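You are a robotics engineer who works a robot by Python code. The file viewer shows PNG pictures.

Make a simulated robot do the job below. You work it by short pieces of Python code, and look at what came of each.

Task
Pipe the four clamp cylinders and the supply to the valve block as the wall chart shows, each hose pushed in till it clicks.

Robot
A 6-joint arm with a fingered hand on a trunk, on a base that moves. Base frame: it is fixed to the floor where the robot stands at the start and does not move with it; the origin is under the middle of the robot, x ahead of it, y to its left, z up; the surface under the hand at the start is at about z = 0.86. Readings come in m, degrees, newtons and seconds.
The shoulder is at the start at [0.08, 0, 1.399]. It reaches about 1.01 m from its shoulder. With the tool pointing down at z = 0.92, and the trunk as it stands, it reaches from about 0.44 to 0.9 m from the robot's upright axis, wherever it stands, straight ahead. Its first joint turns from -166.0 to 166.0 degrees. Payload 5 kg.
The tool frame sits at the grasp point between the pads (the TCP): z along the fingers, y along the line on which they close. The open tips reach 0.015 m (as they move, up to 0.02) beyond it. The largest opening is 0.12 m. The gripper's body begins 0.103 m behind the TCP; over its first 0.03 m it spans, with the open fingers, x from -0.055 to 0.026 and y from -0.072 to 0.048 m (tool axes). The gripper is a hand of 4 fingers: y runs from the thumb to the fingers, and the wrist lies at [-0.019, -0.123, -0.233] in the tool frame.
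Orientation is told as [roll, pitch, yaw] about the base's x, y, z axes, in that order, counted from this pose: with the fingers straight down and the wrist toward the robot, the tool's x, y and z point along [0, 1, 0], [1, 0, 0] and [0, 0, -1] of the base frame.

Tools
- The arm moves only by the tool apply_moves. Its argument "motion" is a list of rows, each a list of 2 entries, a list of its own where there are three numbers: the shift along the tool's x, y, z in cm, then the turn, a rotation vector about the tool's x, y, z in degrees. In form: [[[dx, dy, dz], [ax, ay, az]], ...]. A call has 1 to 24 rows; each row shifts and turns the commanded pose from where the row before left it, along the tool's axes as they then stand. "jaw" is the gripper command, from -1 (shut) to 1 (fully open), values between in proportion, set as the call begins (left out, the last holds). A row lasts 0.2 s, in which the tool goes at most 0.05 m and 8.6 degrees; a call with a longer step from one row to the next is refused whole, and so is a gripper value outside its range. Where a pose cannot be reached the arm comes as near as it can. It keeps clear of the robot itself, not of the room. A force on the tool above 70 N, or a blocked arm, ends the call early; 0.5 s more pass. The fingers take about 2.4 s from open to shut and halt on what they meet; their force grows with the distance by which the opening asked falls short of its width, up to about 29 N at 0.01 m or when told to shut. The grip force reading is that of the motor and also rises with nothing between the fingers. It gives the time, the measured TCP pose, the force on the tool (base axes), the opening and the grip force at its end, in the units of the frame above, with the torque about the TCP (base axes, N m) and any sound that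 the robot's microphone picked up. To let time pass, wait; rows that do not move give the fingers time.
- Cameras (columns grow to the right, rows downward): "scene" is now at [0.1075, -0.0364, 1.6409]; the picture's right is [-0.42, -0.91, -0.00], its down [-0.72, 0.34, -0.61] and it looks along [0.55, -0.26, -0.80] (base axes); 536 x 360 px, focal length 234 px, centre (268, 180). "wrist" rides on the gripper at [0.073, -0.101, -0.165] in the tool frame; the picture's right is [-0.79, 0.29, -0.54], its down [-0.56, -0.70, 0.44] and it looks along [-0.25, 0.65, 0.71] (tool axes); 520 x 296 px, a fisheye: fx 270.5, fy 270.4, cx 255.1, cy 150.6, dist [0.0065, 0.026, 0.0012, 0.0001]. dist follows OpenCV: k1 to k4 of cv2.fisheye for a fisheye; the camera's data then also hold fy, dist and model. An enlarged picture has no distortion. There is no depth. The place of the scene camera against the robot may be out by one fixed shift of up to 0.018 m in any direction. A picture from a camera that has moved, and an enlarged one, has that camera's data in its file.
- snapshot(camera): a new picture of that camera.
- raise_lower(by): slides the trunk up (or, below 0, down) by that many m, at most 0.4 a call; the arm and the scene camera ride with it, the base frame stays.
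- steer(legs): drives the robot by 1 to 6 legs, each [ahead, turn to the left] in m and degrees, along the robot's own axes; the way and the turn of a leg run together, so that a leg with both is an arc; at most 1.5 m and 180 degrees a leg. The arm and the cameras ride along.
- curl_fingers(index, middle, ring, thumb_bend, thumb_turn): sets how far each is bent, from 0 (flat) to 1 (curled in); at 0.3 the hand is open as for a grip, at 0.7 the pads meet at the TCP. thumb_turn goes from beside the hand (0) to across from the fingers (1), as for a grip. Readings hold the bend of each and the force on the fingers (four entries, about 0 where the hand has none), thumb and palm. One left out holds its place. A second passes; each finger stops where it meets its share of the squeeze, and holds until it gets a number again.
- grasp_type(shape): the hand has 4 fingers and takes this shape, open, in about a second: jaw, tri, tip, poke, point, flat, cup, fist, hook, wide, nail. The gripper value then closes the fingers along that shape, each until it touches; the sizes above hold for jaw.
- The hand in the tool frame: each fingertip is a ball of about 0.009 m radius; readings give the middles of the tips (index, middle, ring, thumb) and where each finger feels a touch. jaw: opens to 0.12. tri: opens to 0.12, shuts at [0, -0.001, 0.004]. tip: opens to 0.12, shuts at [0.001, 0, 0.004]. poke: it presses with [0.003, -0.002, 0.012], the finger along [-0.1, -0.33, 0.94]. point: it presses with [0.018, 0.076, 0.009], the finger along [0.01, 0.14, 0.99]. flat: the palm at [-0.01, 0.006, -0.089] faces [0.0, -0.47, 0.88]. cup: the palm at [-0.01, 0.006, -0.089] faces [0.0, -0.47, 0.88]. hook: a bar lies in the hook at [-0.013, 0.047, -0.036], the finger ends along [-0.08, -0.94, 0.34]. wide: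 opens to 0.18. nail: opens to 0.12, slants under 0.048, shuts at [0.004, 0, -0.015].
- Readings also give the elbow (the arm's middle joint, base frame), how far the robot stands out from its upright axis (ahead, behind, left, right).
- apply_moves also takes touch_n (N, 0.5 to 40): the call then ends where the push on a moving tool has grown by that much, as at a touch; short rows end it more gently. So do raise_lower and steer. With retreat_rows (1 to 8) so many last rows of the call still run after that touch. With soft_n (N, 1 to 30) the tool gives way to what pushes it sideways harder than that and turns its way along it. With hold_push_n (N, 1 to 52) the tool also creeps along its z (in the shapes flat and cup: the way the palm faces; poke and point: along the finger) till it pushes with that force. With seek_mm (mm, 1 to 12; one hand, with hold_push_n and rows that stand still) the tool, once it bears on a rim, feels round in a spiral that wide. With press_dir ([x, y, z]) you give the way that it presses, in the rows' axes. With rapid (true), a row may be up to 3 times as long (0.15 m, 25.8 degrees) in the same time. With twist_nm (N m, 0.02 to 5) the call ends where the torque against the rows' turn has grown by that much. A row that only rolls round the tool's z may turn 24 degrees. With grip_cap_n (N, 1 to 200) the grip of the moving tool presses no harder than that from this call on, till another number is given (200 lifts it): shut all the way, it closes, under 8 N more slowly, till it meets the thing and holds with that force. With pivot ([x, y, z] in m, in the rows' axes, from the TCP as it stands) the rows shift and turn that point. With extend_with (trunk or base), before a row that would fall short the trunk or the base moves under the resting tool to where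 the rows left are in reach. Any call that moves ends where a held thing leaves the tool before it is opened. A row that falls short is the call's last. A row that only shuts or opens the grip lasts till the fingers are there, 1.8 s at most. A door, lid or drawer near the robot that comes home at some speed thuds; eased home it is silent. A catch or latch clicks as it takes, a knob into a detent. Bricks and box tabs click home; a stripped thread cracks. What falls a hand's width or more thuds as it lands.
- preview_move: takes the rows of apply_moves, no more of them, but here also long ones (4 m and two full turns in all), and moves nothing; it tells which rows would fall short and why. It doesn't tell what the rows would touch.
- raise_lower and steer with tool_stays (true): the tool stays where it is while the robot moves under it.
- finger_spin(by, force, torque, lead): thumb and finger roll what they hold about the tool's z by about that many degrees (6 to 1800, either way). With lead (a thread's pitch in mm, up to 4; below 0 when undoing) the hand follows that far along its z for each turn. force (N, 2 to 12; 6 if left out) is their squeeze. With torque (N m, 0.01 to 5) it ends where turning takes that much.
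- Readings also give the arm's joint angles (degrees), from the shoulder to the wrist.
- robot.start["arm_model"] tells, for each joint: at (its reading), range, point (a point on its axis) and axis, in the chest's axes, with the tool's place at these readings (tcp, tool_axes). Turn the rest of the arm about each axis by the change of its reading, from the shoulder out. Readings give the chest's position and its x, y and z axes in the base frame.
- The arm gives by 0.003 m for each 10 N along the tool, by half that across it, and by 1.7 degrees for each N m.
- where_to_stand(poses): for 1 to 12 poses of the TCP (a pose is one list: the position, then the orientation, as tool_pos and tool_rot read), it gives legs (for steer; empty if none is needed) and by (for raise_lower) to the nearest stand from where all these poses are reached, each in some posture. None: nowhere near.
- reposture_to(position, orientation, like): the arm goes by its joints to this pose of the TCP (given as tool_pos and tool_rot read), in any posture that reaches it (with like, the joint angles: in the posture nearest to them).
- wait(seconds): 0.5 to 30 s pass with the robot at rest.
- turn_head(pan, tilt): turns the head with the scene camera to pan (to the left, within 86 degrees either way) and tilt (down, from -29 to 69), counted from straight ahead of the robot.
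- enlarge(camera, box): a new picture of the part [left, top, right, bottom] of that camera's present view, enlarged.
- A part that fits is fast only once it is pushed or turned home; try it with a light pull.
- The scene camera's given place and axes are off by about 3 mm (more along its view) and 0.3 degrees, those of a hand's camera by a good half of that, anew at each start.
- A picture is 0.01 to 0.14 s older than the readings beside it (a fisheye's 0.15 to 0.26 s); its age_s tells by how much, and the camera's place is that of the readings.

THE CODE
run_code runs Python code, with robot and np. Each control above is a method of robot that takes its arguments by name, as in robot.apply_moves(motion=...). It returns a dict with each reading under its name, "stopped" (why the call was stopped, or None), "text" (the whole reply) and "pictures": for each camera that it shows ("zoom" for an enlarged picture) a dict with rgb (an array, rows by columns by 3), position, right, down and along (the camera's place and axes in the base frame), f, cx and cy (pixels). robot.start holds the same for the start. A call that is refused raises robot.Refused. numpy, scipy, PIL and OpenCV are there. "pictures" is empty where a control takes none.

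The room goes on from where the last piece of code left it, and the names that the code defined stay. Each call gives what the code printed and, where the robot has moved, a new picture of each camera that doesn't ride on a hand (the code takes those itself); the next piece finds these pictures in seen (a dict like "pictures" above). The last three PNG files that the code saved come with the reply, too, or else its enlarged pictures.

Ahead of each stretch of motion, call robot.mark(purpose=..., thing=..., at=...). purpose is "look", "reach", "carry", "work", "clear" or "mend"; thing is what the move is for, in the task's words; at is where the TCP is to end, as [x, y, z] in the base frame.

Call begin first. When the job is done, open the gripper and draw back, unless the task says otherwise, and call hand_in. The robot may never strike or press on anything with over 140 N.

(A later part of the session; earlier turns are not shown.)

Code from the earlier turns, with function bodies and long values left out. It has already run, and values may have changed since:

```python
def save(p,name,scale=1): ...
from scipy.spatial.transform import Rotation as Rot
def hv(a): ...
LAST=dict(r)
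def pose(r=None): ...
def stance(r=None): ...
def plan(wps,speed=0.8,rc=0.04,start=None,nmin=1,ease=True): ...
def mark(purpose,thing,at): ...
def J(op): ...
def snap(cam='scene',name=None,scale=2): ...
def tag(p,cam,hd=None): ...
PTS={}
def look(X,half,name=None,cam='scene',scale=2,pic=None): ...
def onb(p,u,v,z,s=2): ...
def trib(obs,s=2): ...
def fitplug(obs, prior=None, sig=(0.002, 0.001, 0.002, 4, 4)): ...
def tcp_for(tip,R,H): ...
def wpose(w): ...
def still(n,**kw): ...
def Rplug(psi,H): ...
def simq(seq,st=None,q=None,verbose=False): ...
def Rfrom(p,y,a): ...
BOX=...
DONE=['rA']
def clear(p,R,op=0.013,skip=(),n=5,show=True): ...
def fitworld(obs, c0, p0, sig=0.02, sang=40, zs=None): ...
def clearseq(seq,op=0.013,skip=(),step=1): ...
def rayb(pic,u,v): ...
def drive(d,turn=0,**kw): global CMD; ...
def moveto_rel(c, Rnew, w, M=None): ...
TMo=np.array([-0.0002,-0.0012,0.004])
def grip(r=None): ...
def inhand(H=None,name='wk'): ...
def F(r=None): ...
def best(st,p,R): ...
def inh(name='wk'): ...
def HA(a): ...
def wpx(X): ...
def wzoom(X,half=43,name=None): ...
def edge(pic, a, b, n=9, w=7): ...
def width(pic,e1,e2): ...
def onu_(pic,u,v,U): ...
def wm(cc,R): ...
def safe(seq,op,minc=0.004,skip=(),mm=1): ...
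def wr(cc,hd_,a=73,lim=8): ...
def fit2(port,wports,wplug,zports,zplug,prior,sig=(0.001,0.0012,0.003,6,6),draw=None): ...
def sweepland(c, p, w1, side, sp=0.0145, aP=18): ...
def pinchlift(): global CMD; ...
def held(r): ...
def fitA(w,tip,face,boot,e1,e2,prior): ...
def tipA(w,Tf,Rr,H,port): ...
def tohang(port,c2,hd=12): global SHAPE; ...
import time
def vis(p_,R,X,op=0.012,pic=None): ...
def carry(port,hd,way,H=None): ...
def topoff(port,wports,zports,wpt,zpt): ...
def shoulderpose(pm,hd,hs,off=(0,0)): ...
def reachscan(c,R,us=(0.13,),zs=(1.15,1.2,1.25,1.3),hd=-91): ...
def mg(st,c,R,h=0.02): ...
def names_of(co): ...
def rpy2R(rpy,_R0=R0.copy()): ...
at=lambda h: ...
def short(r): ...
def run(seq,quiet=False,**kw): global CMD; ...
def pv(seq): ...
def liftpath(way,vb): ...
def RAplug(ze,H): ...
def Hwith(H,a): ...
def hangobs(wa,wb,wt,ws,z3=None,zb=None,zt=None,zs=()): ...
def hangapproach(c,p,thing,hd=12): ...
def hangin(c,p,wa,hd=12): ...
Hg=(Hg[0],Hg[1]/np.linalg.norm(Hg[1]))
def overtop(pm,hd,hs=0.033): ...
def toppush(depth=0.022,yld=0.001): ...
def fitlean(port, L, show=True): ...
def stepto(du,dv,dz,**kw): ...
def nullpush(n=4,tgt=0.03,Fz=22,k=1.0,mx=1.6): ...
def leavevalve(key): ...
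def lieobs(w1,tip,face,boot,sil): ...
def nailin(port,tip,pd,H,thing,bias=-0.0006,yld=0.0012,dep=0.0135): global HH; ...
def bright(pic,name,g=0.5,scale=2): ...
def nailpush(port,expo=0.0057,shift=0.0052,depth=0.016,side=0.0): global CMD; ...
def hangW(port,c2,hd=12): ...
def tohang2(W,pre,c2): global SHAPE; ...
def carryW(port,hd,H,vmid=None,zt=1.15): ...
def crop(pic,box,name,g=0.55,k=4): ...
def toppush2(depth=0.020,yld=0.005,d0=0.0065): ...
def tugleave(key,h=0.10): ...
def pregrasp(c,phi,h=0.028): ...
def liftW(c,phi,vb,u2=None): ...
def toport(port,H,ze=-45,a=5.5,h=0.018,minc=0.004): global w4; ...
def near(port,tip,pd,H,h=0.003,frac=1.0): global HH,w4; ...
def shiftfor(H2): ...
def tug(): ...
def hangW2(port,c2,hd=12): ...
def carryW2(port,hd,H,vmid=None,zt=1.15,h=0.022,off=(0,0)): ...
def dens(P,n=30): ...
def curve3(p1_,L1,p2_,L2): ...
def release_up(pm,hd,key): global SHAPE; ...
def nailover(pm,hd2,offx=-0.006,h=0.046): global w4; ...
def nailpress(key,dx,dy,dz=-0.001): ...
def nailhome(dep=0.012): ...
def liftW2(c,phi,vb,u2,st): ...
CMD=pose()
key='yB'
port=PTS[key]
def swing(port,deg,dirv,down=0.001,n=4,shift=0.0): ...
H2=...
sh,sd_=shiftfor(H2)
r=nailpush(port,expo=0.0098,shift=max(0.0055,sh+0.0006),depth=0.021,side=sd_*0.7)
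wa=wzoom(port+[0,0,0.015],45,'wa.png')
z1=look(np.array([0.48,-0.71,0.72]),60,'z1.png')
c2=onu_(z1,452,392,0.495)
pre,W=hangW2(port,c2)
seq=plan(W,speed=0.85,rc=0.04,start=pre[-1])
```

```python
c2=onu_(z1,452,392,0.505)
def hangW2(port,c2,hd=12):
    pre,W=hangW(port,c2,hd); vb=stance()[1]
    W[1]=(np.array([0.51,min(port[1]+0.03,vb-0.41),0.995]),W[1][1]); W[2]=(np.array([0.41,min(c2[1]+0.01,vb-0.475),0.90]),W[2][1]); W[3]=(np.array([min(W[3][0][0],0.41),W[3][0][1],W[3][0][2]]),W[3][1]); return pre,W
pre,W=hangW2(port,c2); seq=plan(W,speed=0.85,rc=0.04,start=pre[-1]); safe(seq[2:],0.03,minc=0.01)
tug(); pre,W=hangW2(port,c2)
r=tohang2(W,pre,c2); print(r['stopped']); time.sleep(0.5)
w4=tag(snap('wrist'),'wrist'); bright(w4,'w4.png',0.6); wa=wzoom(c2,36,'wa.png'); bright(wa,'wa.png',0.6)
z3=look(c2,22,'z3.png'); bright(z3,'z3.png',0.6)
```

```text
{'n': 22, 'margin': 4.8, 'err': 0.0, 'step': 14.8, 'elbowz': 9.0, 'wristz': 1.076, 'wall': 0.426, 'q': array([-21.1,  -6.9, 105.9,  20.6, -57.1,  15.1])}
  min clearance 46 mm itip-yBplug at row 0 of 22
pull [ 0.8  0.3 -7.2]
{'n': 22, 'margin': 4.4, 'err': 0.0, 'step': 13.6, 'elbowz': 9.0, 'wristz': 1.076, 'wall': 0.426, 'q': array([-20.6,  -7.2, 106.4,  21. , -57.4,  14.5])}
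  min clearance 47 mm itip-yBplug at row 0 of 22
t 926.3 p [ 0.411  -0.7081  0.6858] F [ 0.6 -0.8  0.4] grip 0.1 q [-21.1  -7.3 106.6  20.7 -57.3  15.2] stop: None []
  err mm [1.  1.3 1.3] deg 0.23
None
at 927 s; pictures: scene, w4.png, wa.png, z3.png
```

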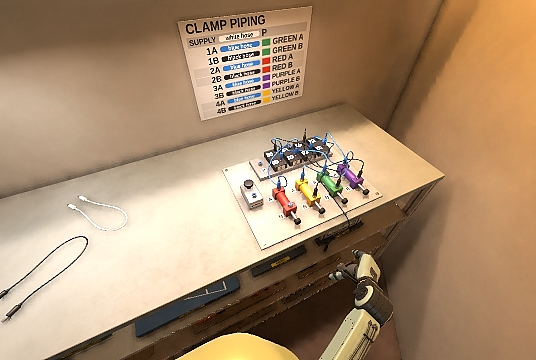

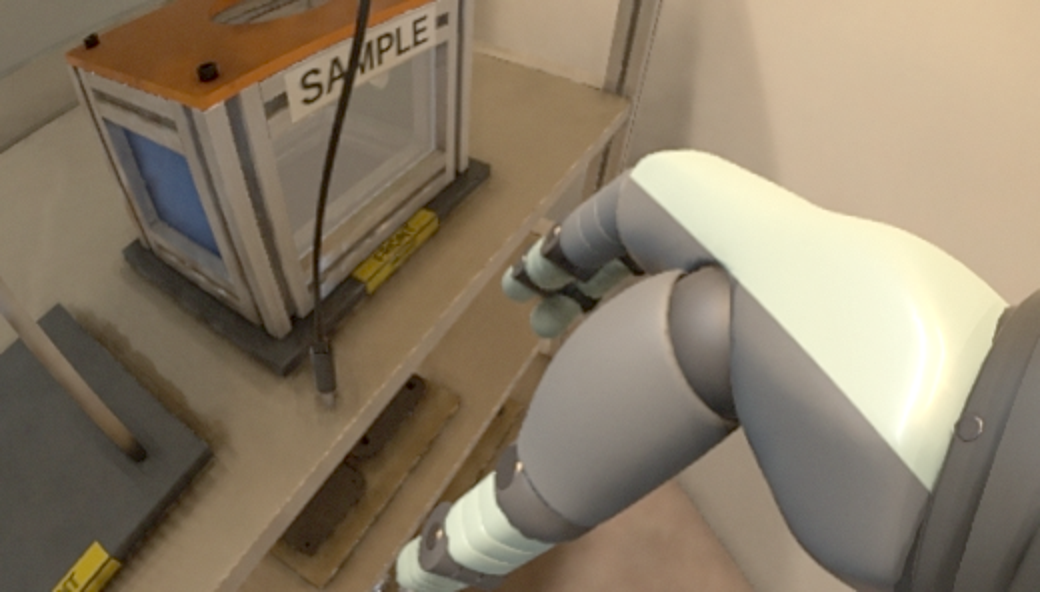

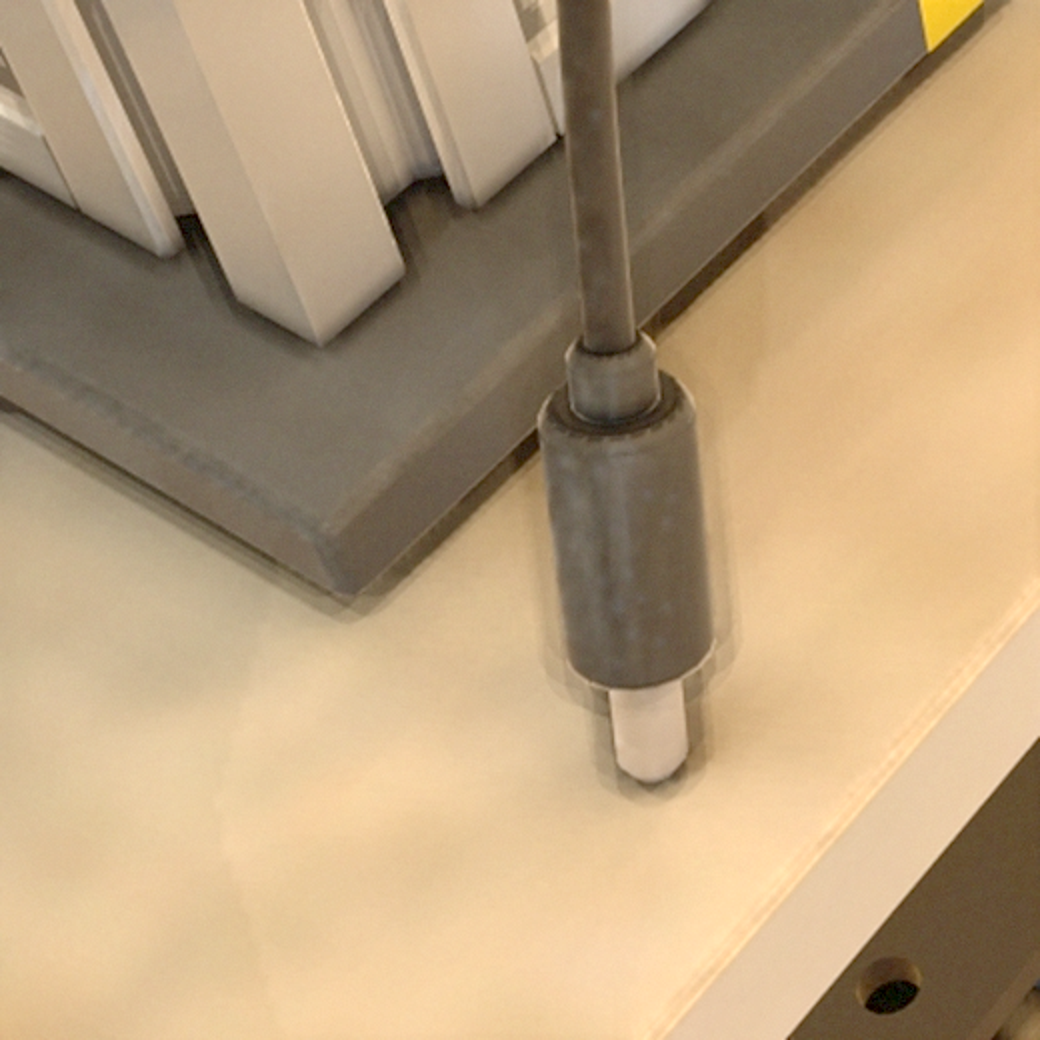

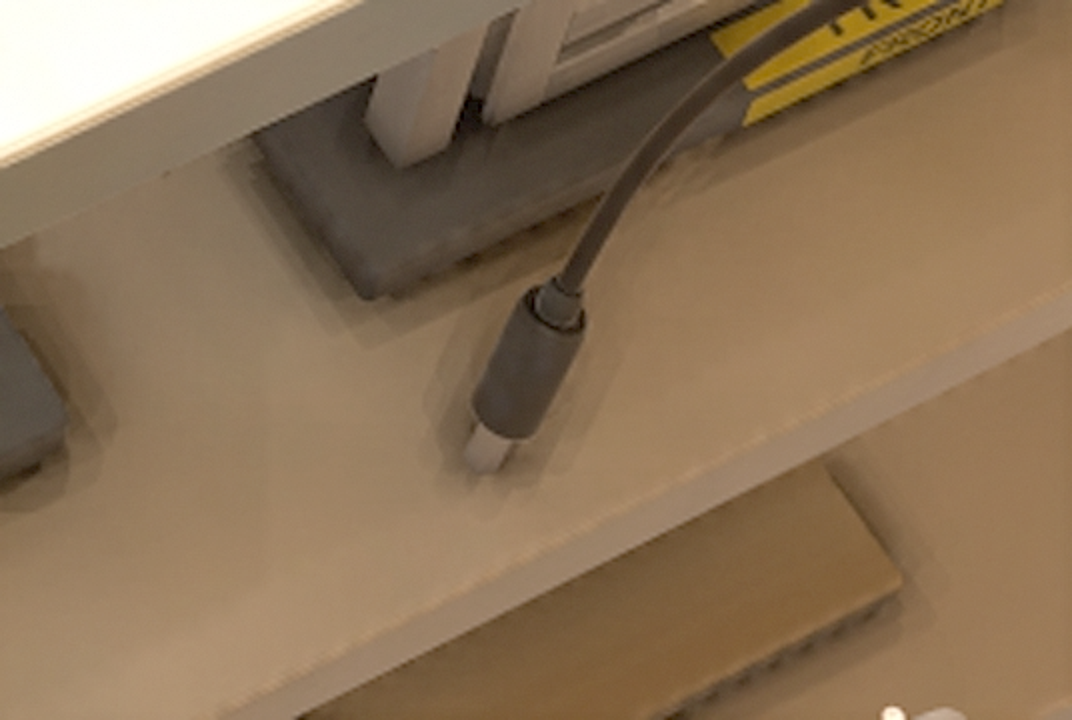

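```python
c,p=fitworld(hangobs(wa,(609,339),(653,763),[(540,440),(567,640),(696,420),(713,625)],z3,(567,287),(483,460),[(514,310),(476,392),(582,340),(537,425)]),c2,[0,0,-1.])
for hd_ in (12,0,-10):
  for a_ in (60,52,45):
    Rg=Rfrom(p,hv(hd_-90),a_); tg=wm(c-0.002*p+hv(hd_)*0.002,Rg); print(hd_,a_,best(stance(),*tg)); clear(*tg,op=0.028,n=3)
```

```text
C [ 0.5135 -0.7114  0.6313] p [-0.1001  0.255  -0.9617] az 111.4 el -74.1 sd mm [1.3 1.3 2.6] deg [0.6 0.6] maxres 1.5
12 60 (51, array([-34.,   8.,  86.,  12., -64.,  33.]))
  clear: ['cam-table -16', 'cam-plate 6', 'mtip-rack 20']
12 52 (56, array([-31.,   6.,  85.,  20., -59.,  31.]))
  clear: ['cam-table 7', 'mtip-rack 19', 'itip-rack 31']
12 45 (60, array([-28.,   5.,  84.,  28., -55.,  28.]))
  clear: ['mtip-rack 19', 'cam-table 29', 'middle-rack 31']
0 60 (50, array([-39.,   7.,  89.,  -1., -65.,  51.]))
  clear: ['cam-plate -16', 'cam-table -16', 'cam-yrod 3']
0 52 (57, array([-36.,   4.,  90.,   5., -58.,  51.]))
  clear: ['cam-table -15', 'cam-plate 10', 'mtip-rack 20']
0 45 (58, array([-34.,   2.,  89.,  12., -51.,  50.]))
  clear: ['cam-table 8', 'mtip-rack 19', 'itip-rack 33']
-10 60 (47, array([-43.,   7.,  90., -11., -68.,  66.]))
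  clear: ['cam-plate -16', 'cam-table -16', 'cam-yrod -16']
-10 52 (55, array([-41.,   3.,  91.,  -7., -60.,  68.]))
  clear: ['cam-table -16', 'cam-plate -9', 'cam-yrod 10']
-10 45 (55, array([-39.,   0.,  92.,  -4., -52.,  69.]))
  clear: ['cam-table -12', 'cam-plate 13', 'mtip-rack 20']
at 927 s; pictures: none, as the robot has not moved
```

```python
BOX['sample']=(0.548,0.70,-0.90,-0.705,0.57,0.75)
for hd_ in (20,26,32,40):
  for a_ in (60,56):
    Rg=Rfrom(p,hv(hd_-90),a_); tg=wm(c-0.002*p+hv(hd_)*0.002,Rg); print(hd_,a_,best(stance(),*tg)); clear(*tg,op=0.028,n=3)
print(onb(z3,372,298,0.578),onb(wa,350,596,0.578))
```

```text
20 60 (49, array([-31.,  10.,  83.,  20., -66.,  21.]))
  clear: ['cam-table -5', 'itip-sample 7', 'index-sample 12']
20 56 (51, array([-29.,  10.,  82.,  24., -64.,  20.]))
  clear: ['cam-table 7', 'itip-sample 7', 'index-sample 13']
26 60 (48, array([-29.,  12.,  80.,  25., -67.,  13.]))
  clear: ['cam-table 4', 'itip-sample 5', 'index-sample 9']
26 56 (49, array([-27.,  12.,  78.,  30., -66.,  11.]))
  clear: ['itip-sample 6', 'index-sample 10', 'cam-table 16']
32 60 (46, array([-27.,  14.,  76.,  30., -69.,   4.]))
  clear: ['itip-sample 4', 'index-sample 6', 'cam-table 13']
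32 56 (47, array([-26.,  14.,  74.,  35., -68.,   3.]))
  clear: ['itip-sample 4', 'index-sample 8', 'mtip-rack 19']
40 60 (43, array([-26.,  18.,  70.,  36., -72.,  -6.]))
  clear: ['itip-sample 2', 'index-sample 3', 'mtip-sample 18']
40 56 (43, array([-24.,  18.,  67.,  40., -72.,  -7.]))
  clear: ['itip-sample 2', 'index-sample 4', 'mtip-sample 18']
[ 0.5529 -0.7169  0.578 ] [ 0.5632 -0.7114  0.578 ]
at 927 s; pictures: none, as the robot has not moved
```

```python
print(trib([(wa,322,346),(z3,403,167)]),trib([(wa,350,596),(z3,372,298)]))
BOX['sample']=(0.562,0.70,-0.90,-0.715,0.57,0.75); BOX['samplebase']=(0.548,0.70,-0.91,-0.70,0.57,0.597)
def hangapproach(c,p,thing,hd=12,a=60):
    Rg=Rfrom(p,hv(hd-90),a); e=hv(hd); cg=c-0.002*p
    seq=plan([wm(cg-e*0.024,Rg)],speed=0.3); safe(seq,0.05,minc=0.004)
    mark('reach',thing,cg)
    seq=seq+[seq[-1]]*max(0,8-len(seq))
    r=run(seq,jaw=J(0.028)); grip(r); return r
def hangin(c,p,wa,hd=12,a=60):
    Rg=Rfrom(p,hv(hd-90),a); cg=c-0.002*p+hv(hd)*0.0012
    tg=moveto_rel(cg,Rg,wa,TMo); print(tg[0]-CMD[0])
    seq=plan([tg],speed=0.2); safe(seq,0.028,minc=0.004)
    r=run(seq+[seq[-1]]); time.sleep(0.3); return r
thing='black hose, free end (to 4B)'
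r=hangapproach(c,p,thing,28,58); time.sleep(0.3)
w4=tag(snap('wrist'),'wrist'); wa=wzoom(c,43); bright(wa,'wa.png',0.6)
z3=look(c,22,'z3.png'); bright(z3,'z3.png',0.6)
```

```text
(array([ 0.5554, -0.7157,  0.6213]), array([0.0011, 0.0011])) (array([ 0.54  , -0.7005,  0.6129]), array([0.0011, 0.0011]))
{'n': 11, 'margin': 41.3, 'err': 0.0, 'step': 3.9, 'elbowz': 9.0, 'wristz': 0.877, 'wall': 0.367, 'q': array([-24.4,  12.8,  77.6,  30.4, -68.8,   6.2])}
  min clearance 16 mm mtip-rack at row 10 of 11
t 929.8 p [ 0.4931 -0.7253  0.6375] F [-0.7 -0.8  0.2] grip 0.0 q [-24.4  12.8  77.7  30.6 -68.8   6.2] stop: None []
  err mm [1.4 0.8 1.3] deg 0.27
  t 929.8 open 28.8 ff 0.0 0.1 0.1 palm 0.1 grip 0.0 | [11.2 22.7  5.5] | [-11.1  22.6   4.2] | [  0.  -23.4   3.3]  []
at 930 s; pictures: scene, wa.png, z3.png
```

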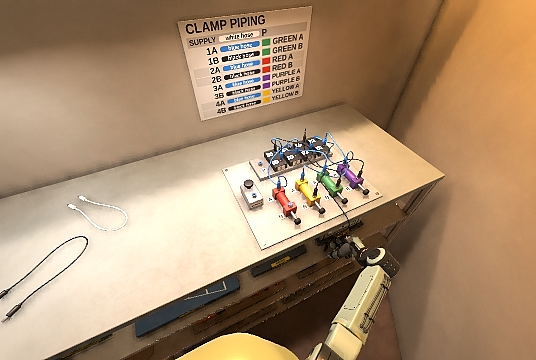

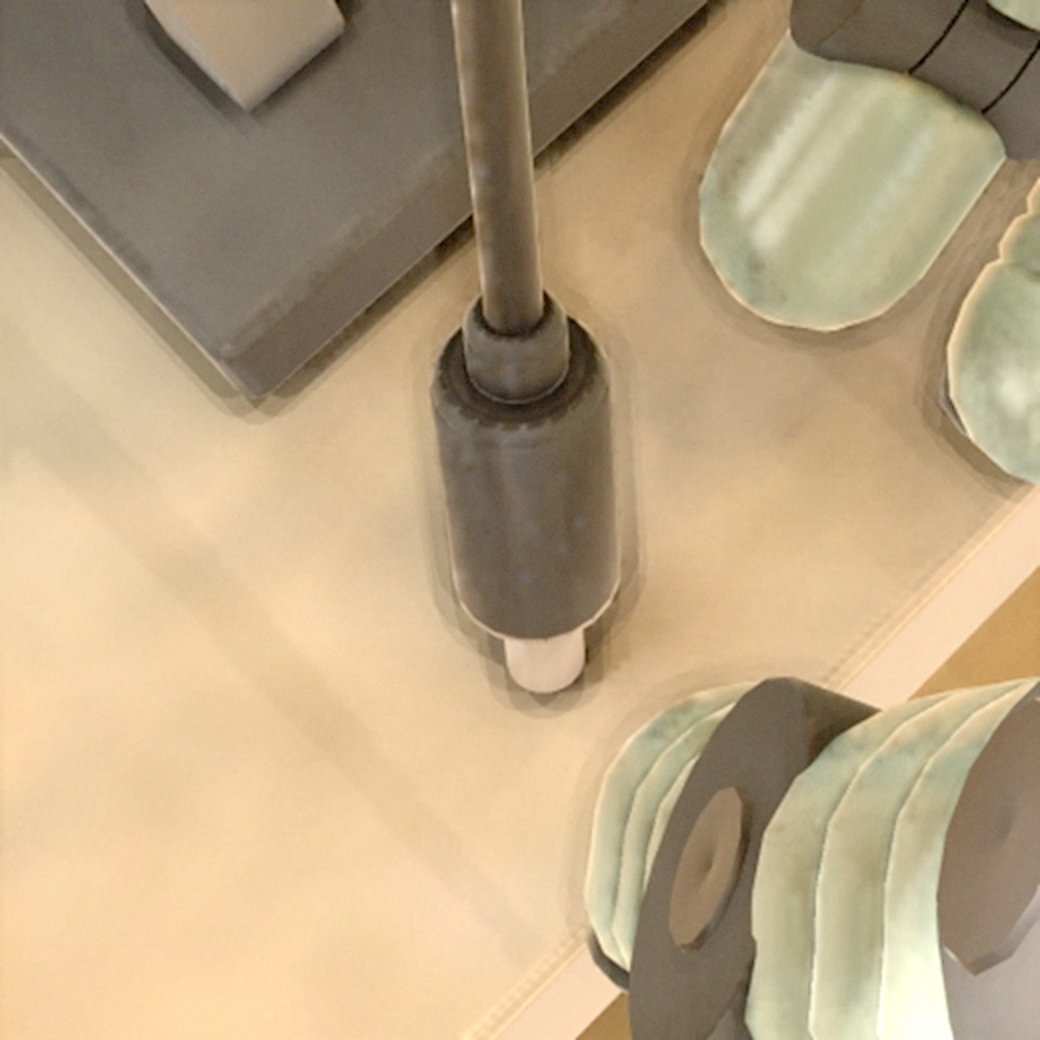

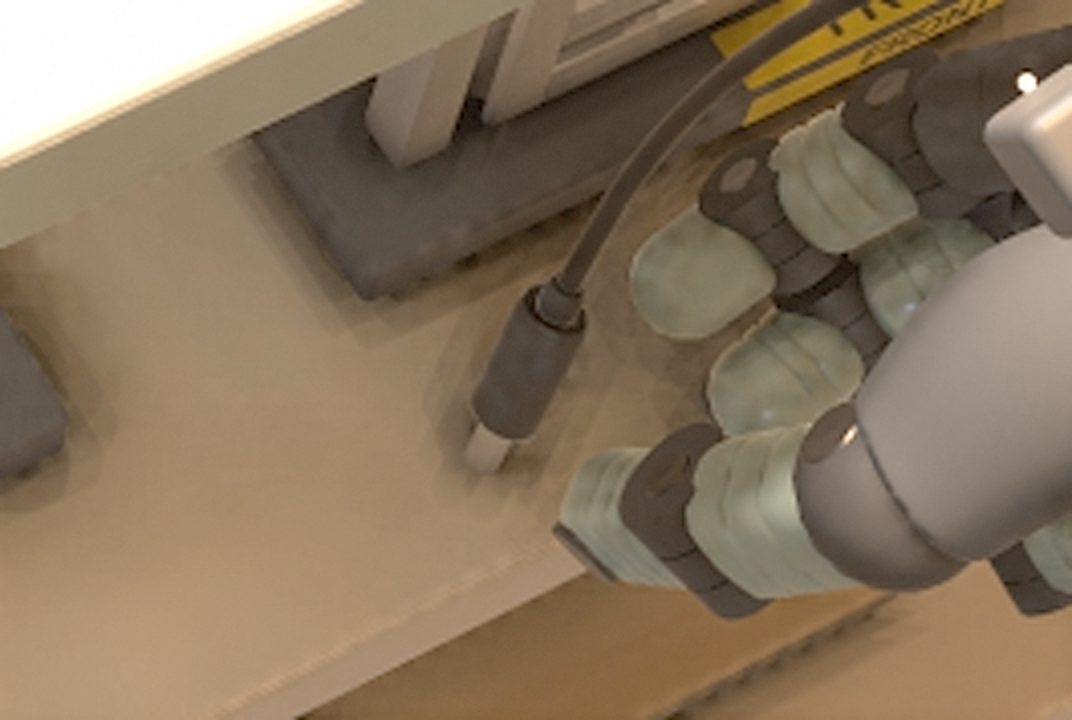

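```python
print(trib([(wa,247,110),(z3,403,167)]),trib([(wa,256,398),(z3,372,298)]))
c,p=fitworld(hangobs(wa,(513,316),(547,668),[(435,410),(455,570),(609,385),(620,555)],z3,(567,287),(483,460),[(514,310),(476,392),(582,340),(537,425)]),c,p)
print('tip',c+p*0.0285)
def planeedge(pic,a,b):
    o,d1=rayb(pic,*a); d2=rayb(pic,*b)[1]; n=np.cross(d1,d2); return o,n/np.linalg.norm(n)
o1,n1=planeedge(wa,(480,1030),(1030,492)); o2,n2=planeedge(z3,(230,708),(560,548))
print('shelf edge u,z at v=-0.72',np.linalg.solve([[n1[0],n1[2]],[n2[0],n2[2]]],[n1@o1+0.72*n1[1],n2@o2+0.72*n2[1]]))
P_,R_=pose(); print([P_+R_@np.array(f) for f in LAST['fingertips']])
```

```text
(array([ 0.5553, -0.716 ,  0.6243]), array([0.0008, 0.0008])) (array([ 0.5414, -0.702 ,  0.6131]), array([0.001, 0.001]))
C [ 0.5149 -0.7125  0.6304] p [-0.105  0.267 -0.958] az 111.5 el -73.3 sd mm [1.  0.8 2.2] deg [0.4 0.4] maxres 1.7
tip [ 0.5119 -0.7049  0.6031]
shelf edge u,z at v=-0.72 [0.516 0.524]
[array([ 0.5147, -0.7389,  0.633 ]), array([ 0.4963, -0.7453,  0.622 ]), array([ 0.4373, -0.7567,  0.6736]), array([ 0.4836, -0.704 ,  0.6412])]
at 930 s; pictures: none, as the robot has not moved
```

```python
BOX['rack']=(0.495,1.11,-1.2,0.59,0.0,0.605); BOX['samplebase']=(0.542,0.70,-0.91,-0.70,0.57,0.624); BOX['sample']=(0.555,0.70,-0.90,-0.715,0.57,0.76)
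Rg=Rfrom(p,hv(28-90),58); cg=c-0.0042*p+hv(28)*0.0015
tg=moveto_rel(cg,Rg,wa,TMo); print(tg[0]-CMD[0]); seq=plan([tg],speed=0.2); clearseq(seq,0.023,())
r=run(seq+[seq[-1]],jaw=J(0.023),touch_n=4); grip(r); time.sleep(0.3); wk=inhand(); bright(wk,'wk.png',0.6)
```

```text
[ 0.0234  0.0094 -0.0002]
  min clearance 1 mm itip-samplebase at row 3 of 4
t 931.4 p [ 0.5165 -0.7172  0.6373] F [ 0.8 -0.8 -0.7] grip 0.0 q [-27.6  13.7  76.8  29.  -68.    9.7] stop: None []
  err mm [ 1.3 -0.5  1.3] deg 0.24
  t 931.4 open 24.4 ff 0.0 0.1 0.0 palm 0.0 grip 0.0 | [11.5 21.   4.5] | [-11.5  19.9   3.8] | [  0.2 -21.8   3.2]  []
at 931 s; pictures: scene, wk.png
```

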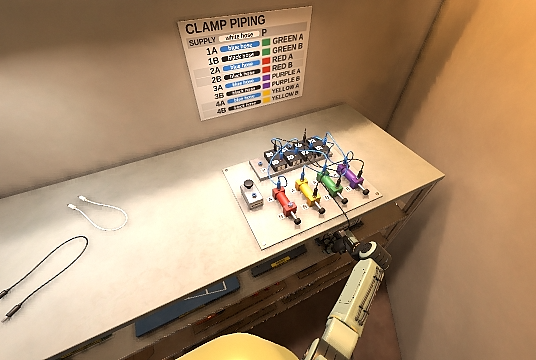

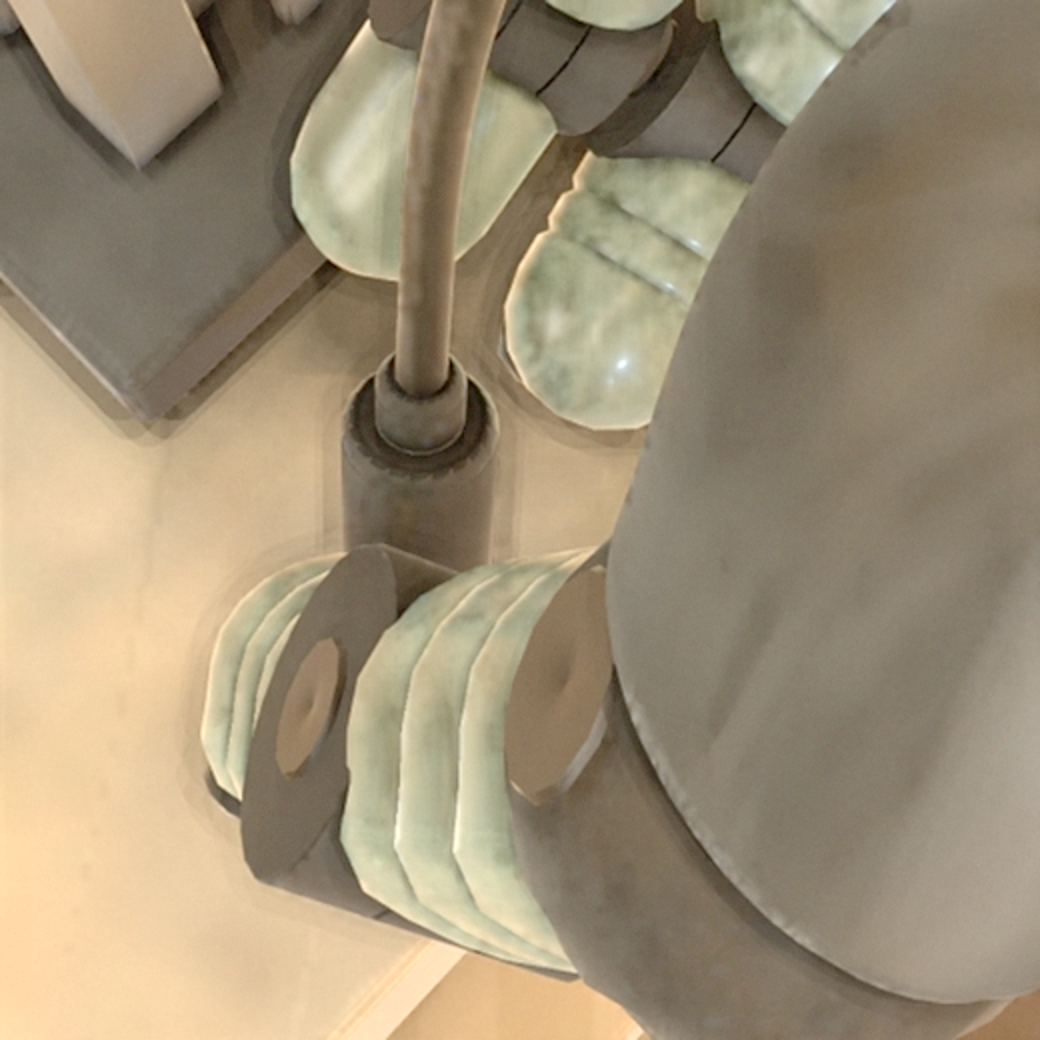

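```python
tg=(CMD[0]+hv(28)*0.0003+p*0.002,CMD[1])
r=run([(CMD[0]+p*0.0005,CMD[1]),tg,tg],jaw=-1,grip_cap_n=12); r=still(3); grip(r); time.sleep(0.3)
wk=inhand(Hg); bright(wk,'wk.png',0.6)
key='4B'; port=PTS[key]; hd=115
zv=look(np.array([0.76,-0.79,0.95]),45,'zv.png')
```

```text
t 933.1 p [ 0.5155 -0.7152  0.6355] F [-0.7  0.3  0.3] grip 12.2 q [-27.7  13.5  76.8  29.  -67.9   9.7] stop: None []
  err mm [0.3 0.8 1.4] deg 0.23
  t 933.9 open 4.3 ff 3.9 3.6 6.5 palm 0.0 grip 8.5 | [11.   9.4  4.7] d [-5.3 -4.6 -0.9] | [-12.5   9.2   4.2] d [ 7.3 -4.   4.9] | [  0.4 -13.8   2.6] d [-1.5  8.6  1.3]  []
at 934 s; pictures: scene, wko.png, wk.png, zv.png
```

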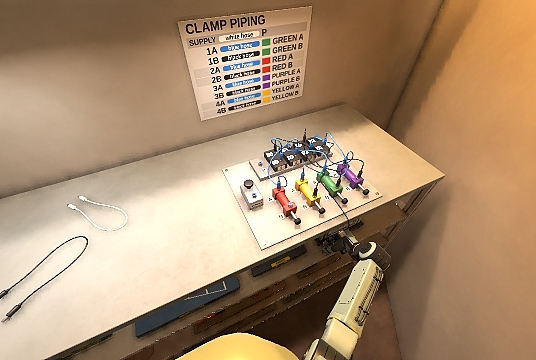

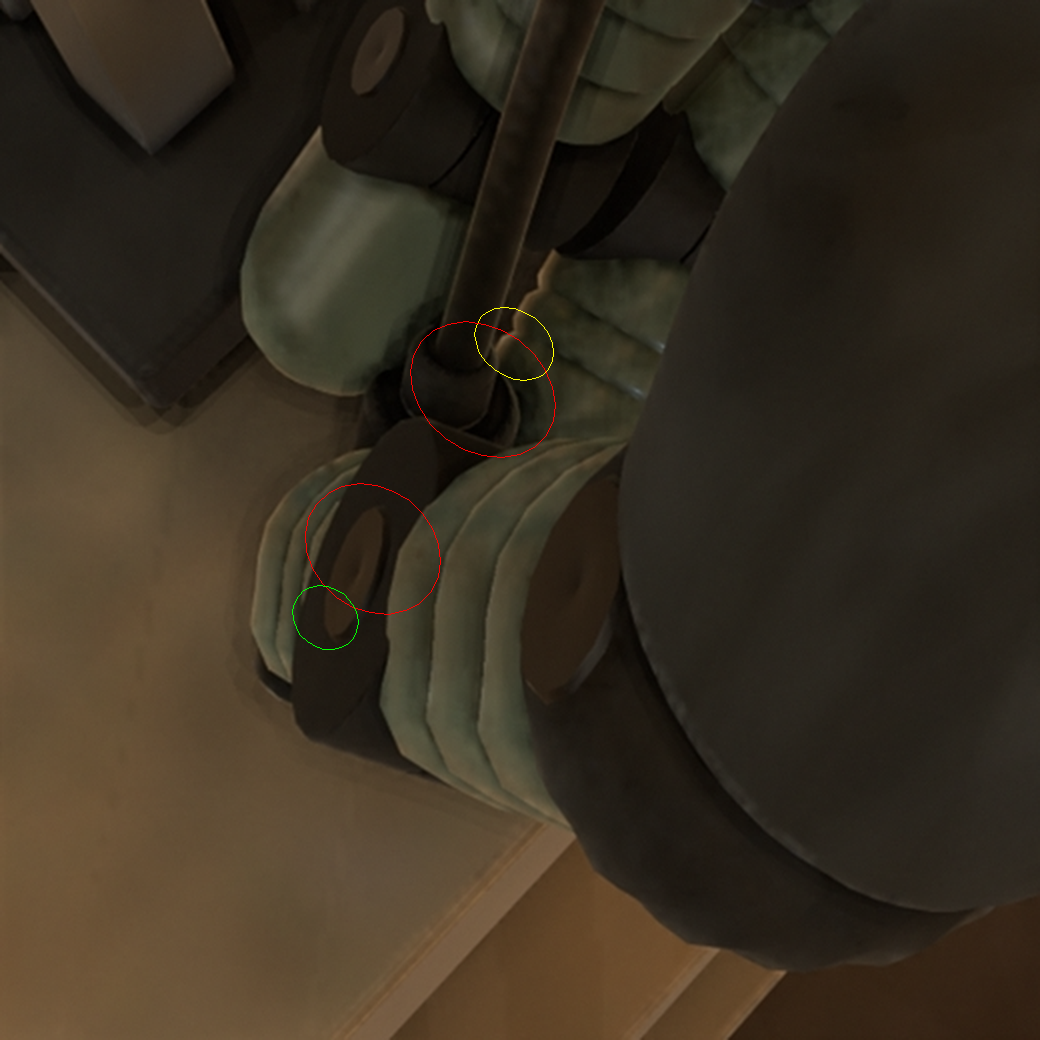

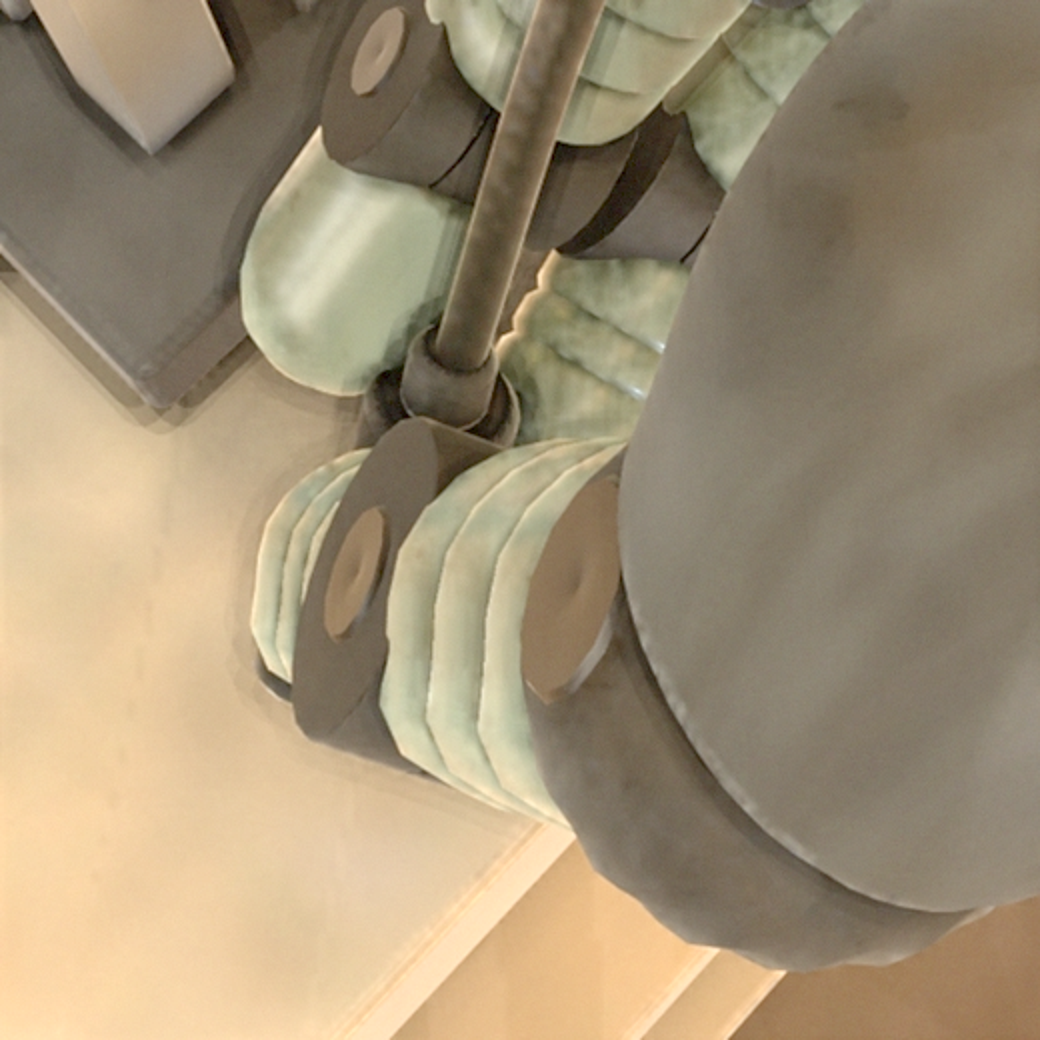

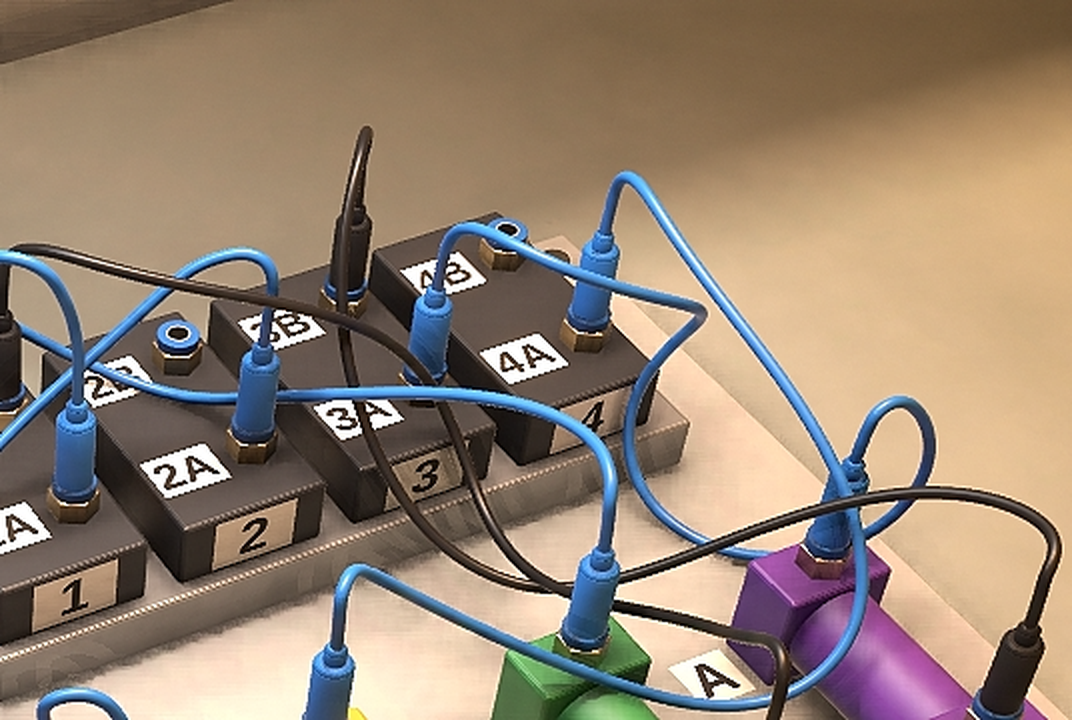

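```python
P_,R_=CMD; c0=P_+R_@TMo; vb=stance()[1]
W=[wm(c0+[-0.02,-0.004,0.008],R_),wm(c0+[-0.085,-0.012,0.02],R_),wr([0.40,-0.725,0.82],26,64),wr([0.43,-0.72,1.05],48,73),wr([0.57,-0.66,1.16],82,75),wr([0.69,-0.575,1.16],100,76)]
seq=plan(W,speed=0.8,rc=0.03); safe(seq[1:],0.008,minc=0.003); pv(seq)
mark('carry','black hose to valve port 4B',port+[0,0,0.05])
r=run(seq); grip(r)
if r['opening']>0.001 and not r['stopped']:
    r=drive(vb-(port[1]+0.325)); grip(r)
time.sleep(0.2); wk=inhand(Hg); bright(wk,'wk.png',0.5); z3=look(pose()[0],22,'z3.png')
```

```text
{'n': 22, 'margin': 7.1, 'err': 0.0, 'step': 8.7, 'elbowz': 1.152, 'wristz': 1.33, 'wall': 0.338, 'q': array([ -46.3,   49.2,  107.4,   49.8, -107.4,   -6.7])}
  min clearance 27 mm mtip-rack at row 0 of 22
every row is in reach
t 939.1 p [ 0.691  -0.574   1.1639] F [ 0.4 -0.1  0.1] grip 12.5 q [ -46.5   49.4  107.4   49.6 -107.7   -6.6] stop: None []
  err mm [ 1.2  1.7 -0.2] deg 0.33
  t 939.1 open 1.9 ff 6.2 5.7 10.3 palm 0.1 grip 12.5 | [12.2  7.8  5.1] d [-7.3 -2.2 -0.8] | [-12.6   9.2   5.4] d [ 5.8 -4.   3.8] | [ -0.6 -11.1   2.5] d [-1.   8.1  1.4]  []
  stance [  0.135  -0.509 -89.695   1.269] None t 941.3
  t 941.3 open 1.9 ff 6.2 5.7 10.1 palm 0.0 grip 12.4 | [12.2  7.8  5.1] d [-6.1 -3.  -0.6] | [-12.6   9.2   5.4] d [ 5.9 -4.8  2.7] | [ -0.6 -11.1   2.5] d [-0.3  8.3  1.3]  []
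at 942 s; pictures: scene, wko.png, wk.png, z3.png
```

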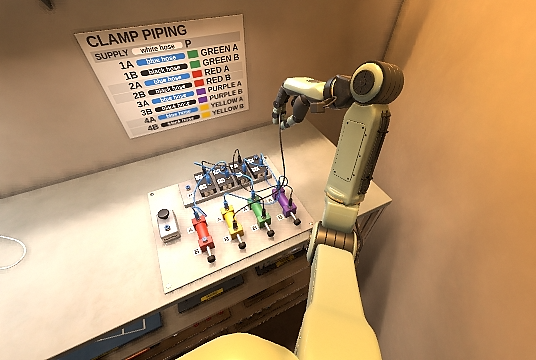

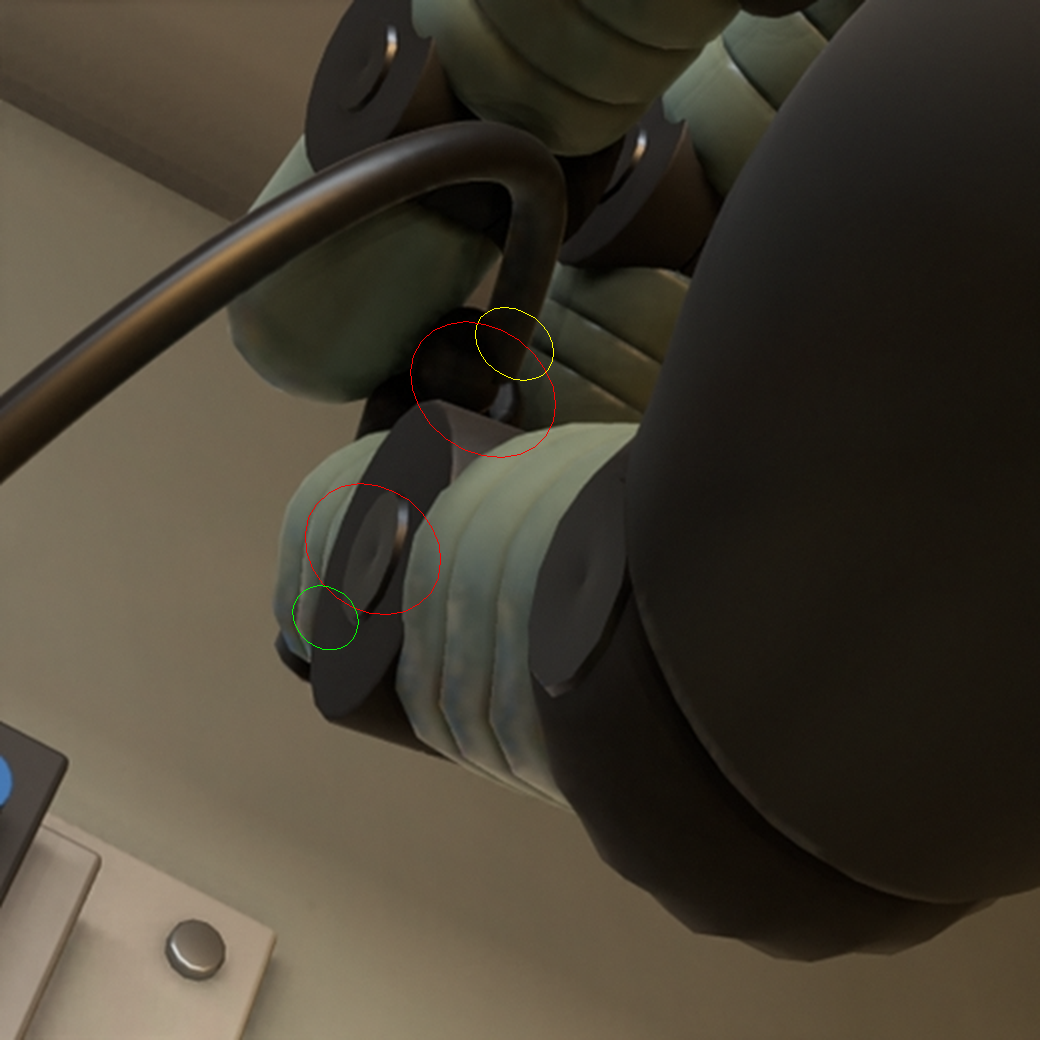

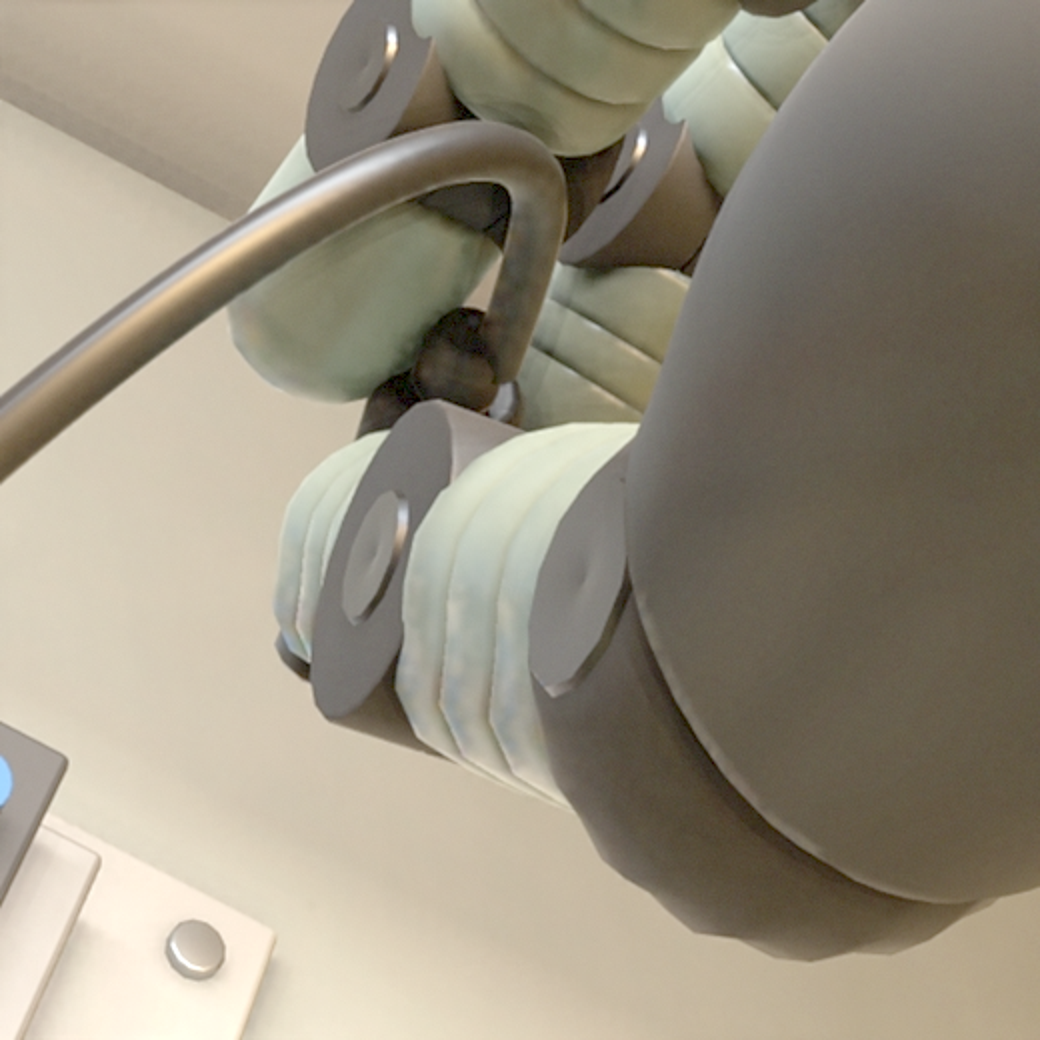

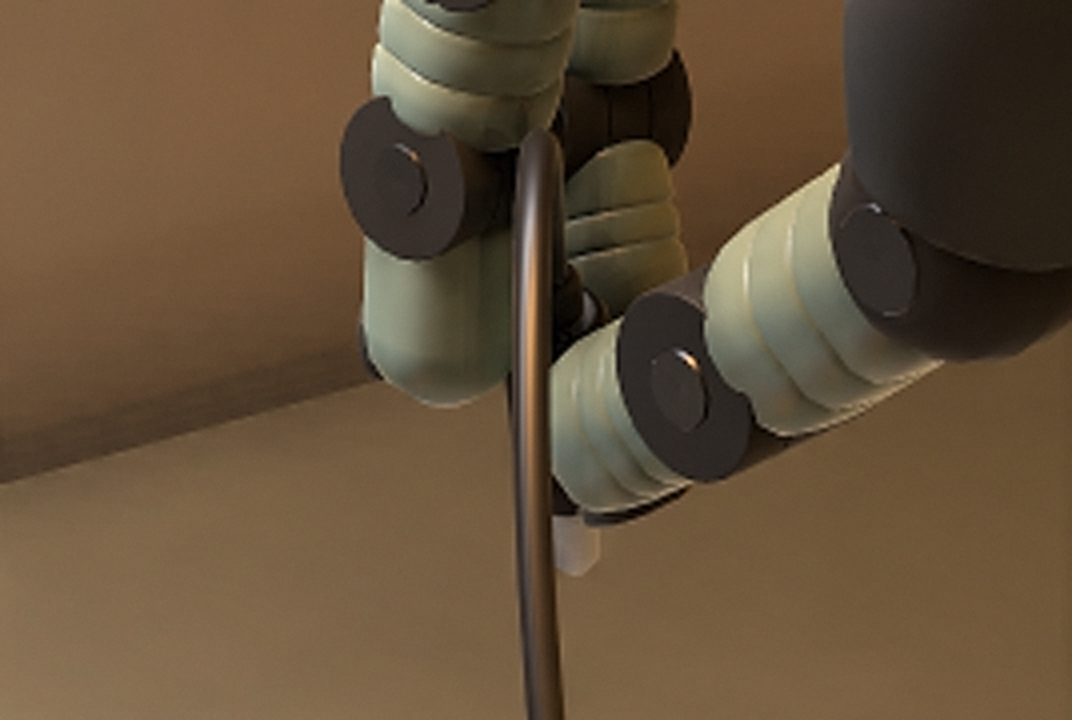

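```python
Hg3=(np.array([-0.0016,0.001,0.008]),Hg[1])
Rf=Rplug(hd,Hg3); fin_=(tcp_for(port+[0,0,0.02],Rf,Hg3),Rf)
W=[wr([port[0]-0.04,port[1]-0.005,1.12],hd-4,76),(fin_[0]+[0,0,0.07],Rf),fin_]
seq=plan(W,speed=0.7,rc=0.04); safe(seq,0.008,minc=0.006); pv(seq)
r=run(seq+[seq[-1]]); grip(r); time.sleep(0.4)
w4=tag(snap('wrist'),'wrist'); save(w4,'w4.png',2); wa=wzoom(port+[0,0,0.015],62,'wa.png'); z3=look(port+[0,0,0.015],24,'z3.png')
```

```text
{'n': 10, 'margin': 5.5, 'err': 0.0, 'step': 12.6, 'elbowz': 1.087, 'wristz': 1.342, 'wall': 0.301, 'q': array([-57.3,  63.1,  44.9,  43.3, -90.9, -45.9])}
  min clearance 25 mm ttip-4Aplug at row 9 of 10
every row is in reach
t 944.6 p [ 0.8426 -0.8433  0.9803] F [ 0.2 -0.1 -0.7] grip 11.7 q [-57.3  62.7  45.4  43.2 -90.8 -45.9] stop: None []
  err mm [-0.8 -1.7 -2.2] deg 0.24
  t 944.6 open 2.0 ff 6.2 5.8 10.0 palm 0.0 grip 11.7 | [12.2  7.8  5.1] d [-6.1 -2.5 -1. ] | [-12.6   9.2   5.4] d [ 6.3 -4.8  3.9] | [ -1.6 -10.4   2. ] d [0.8 7.7 1.4]  []
at 945 s; pictures: scene, w4.png, wa.png, z3.png
```

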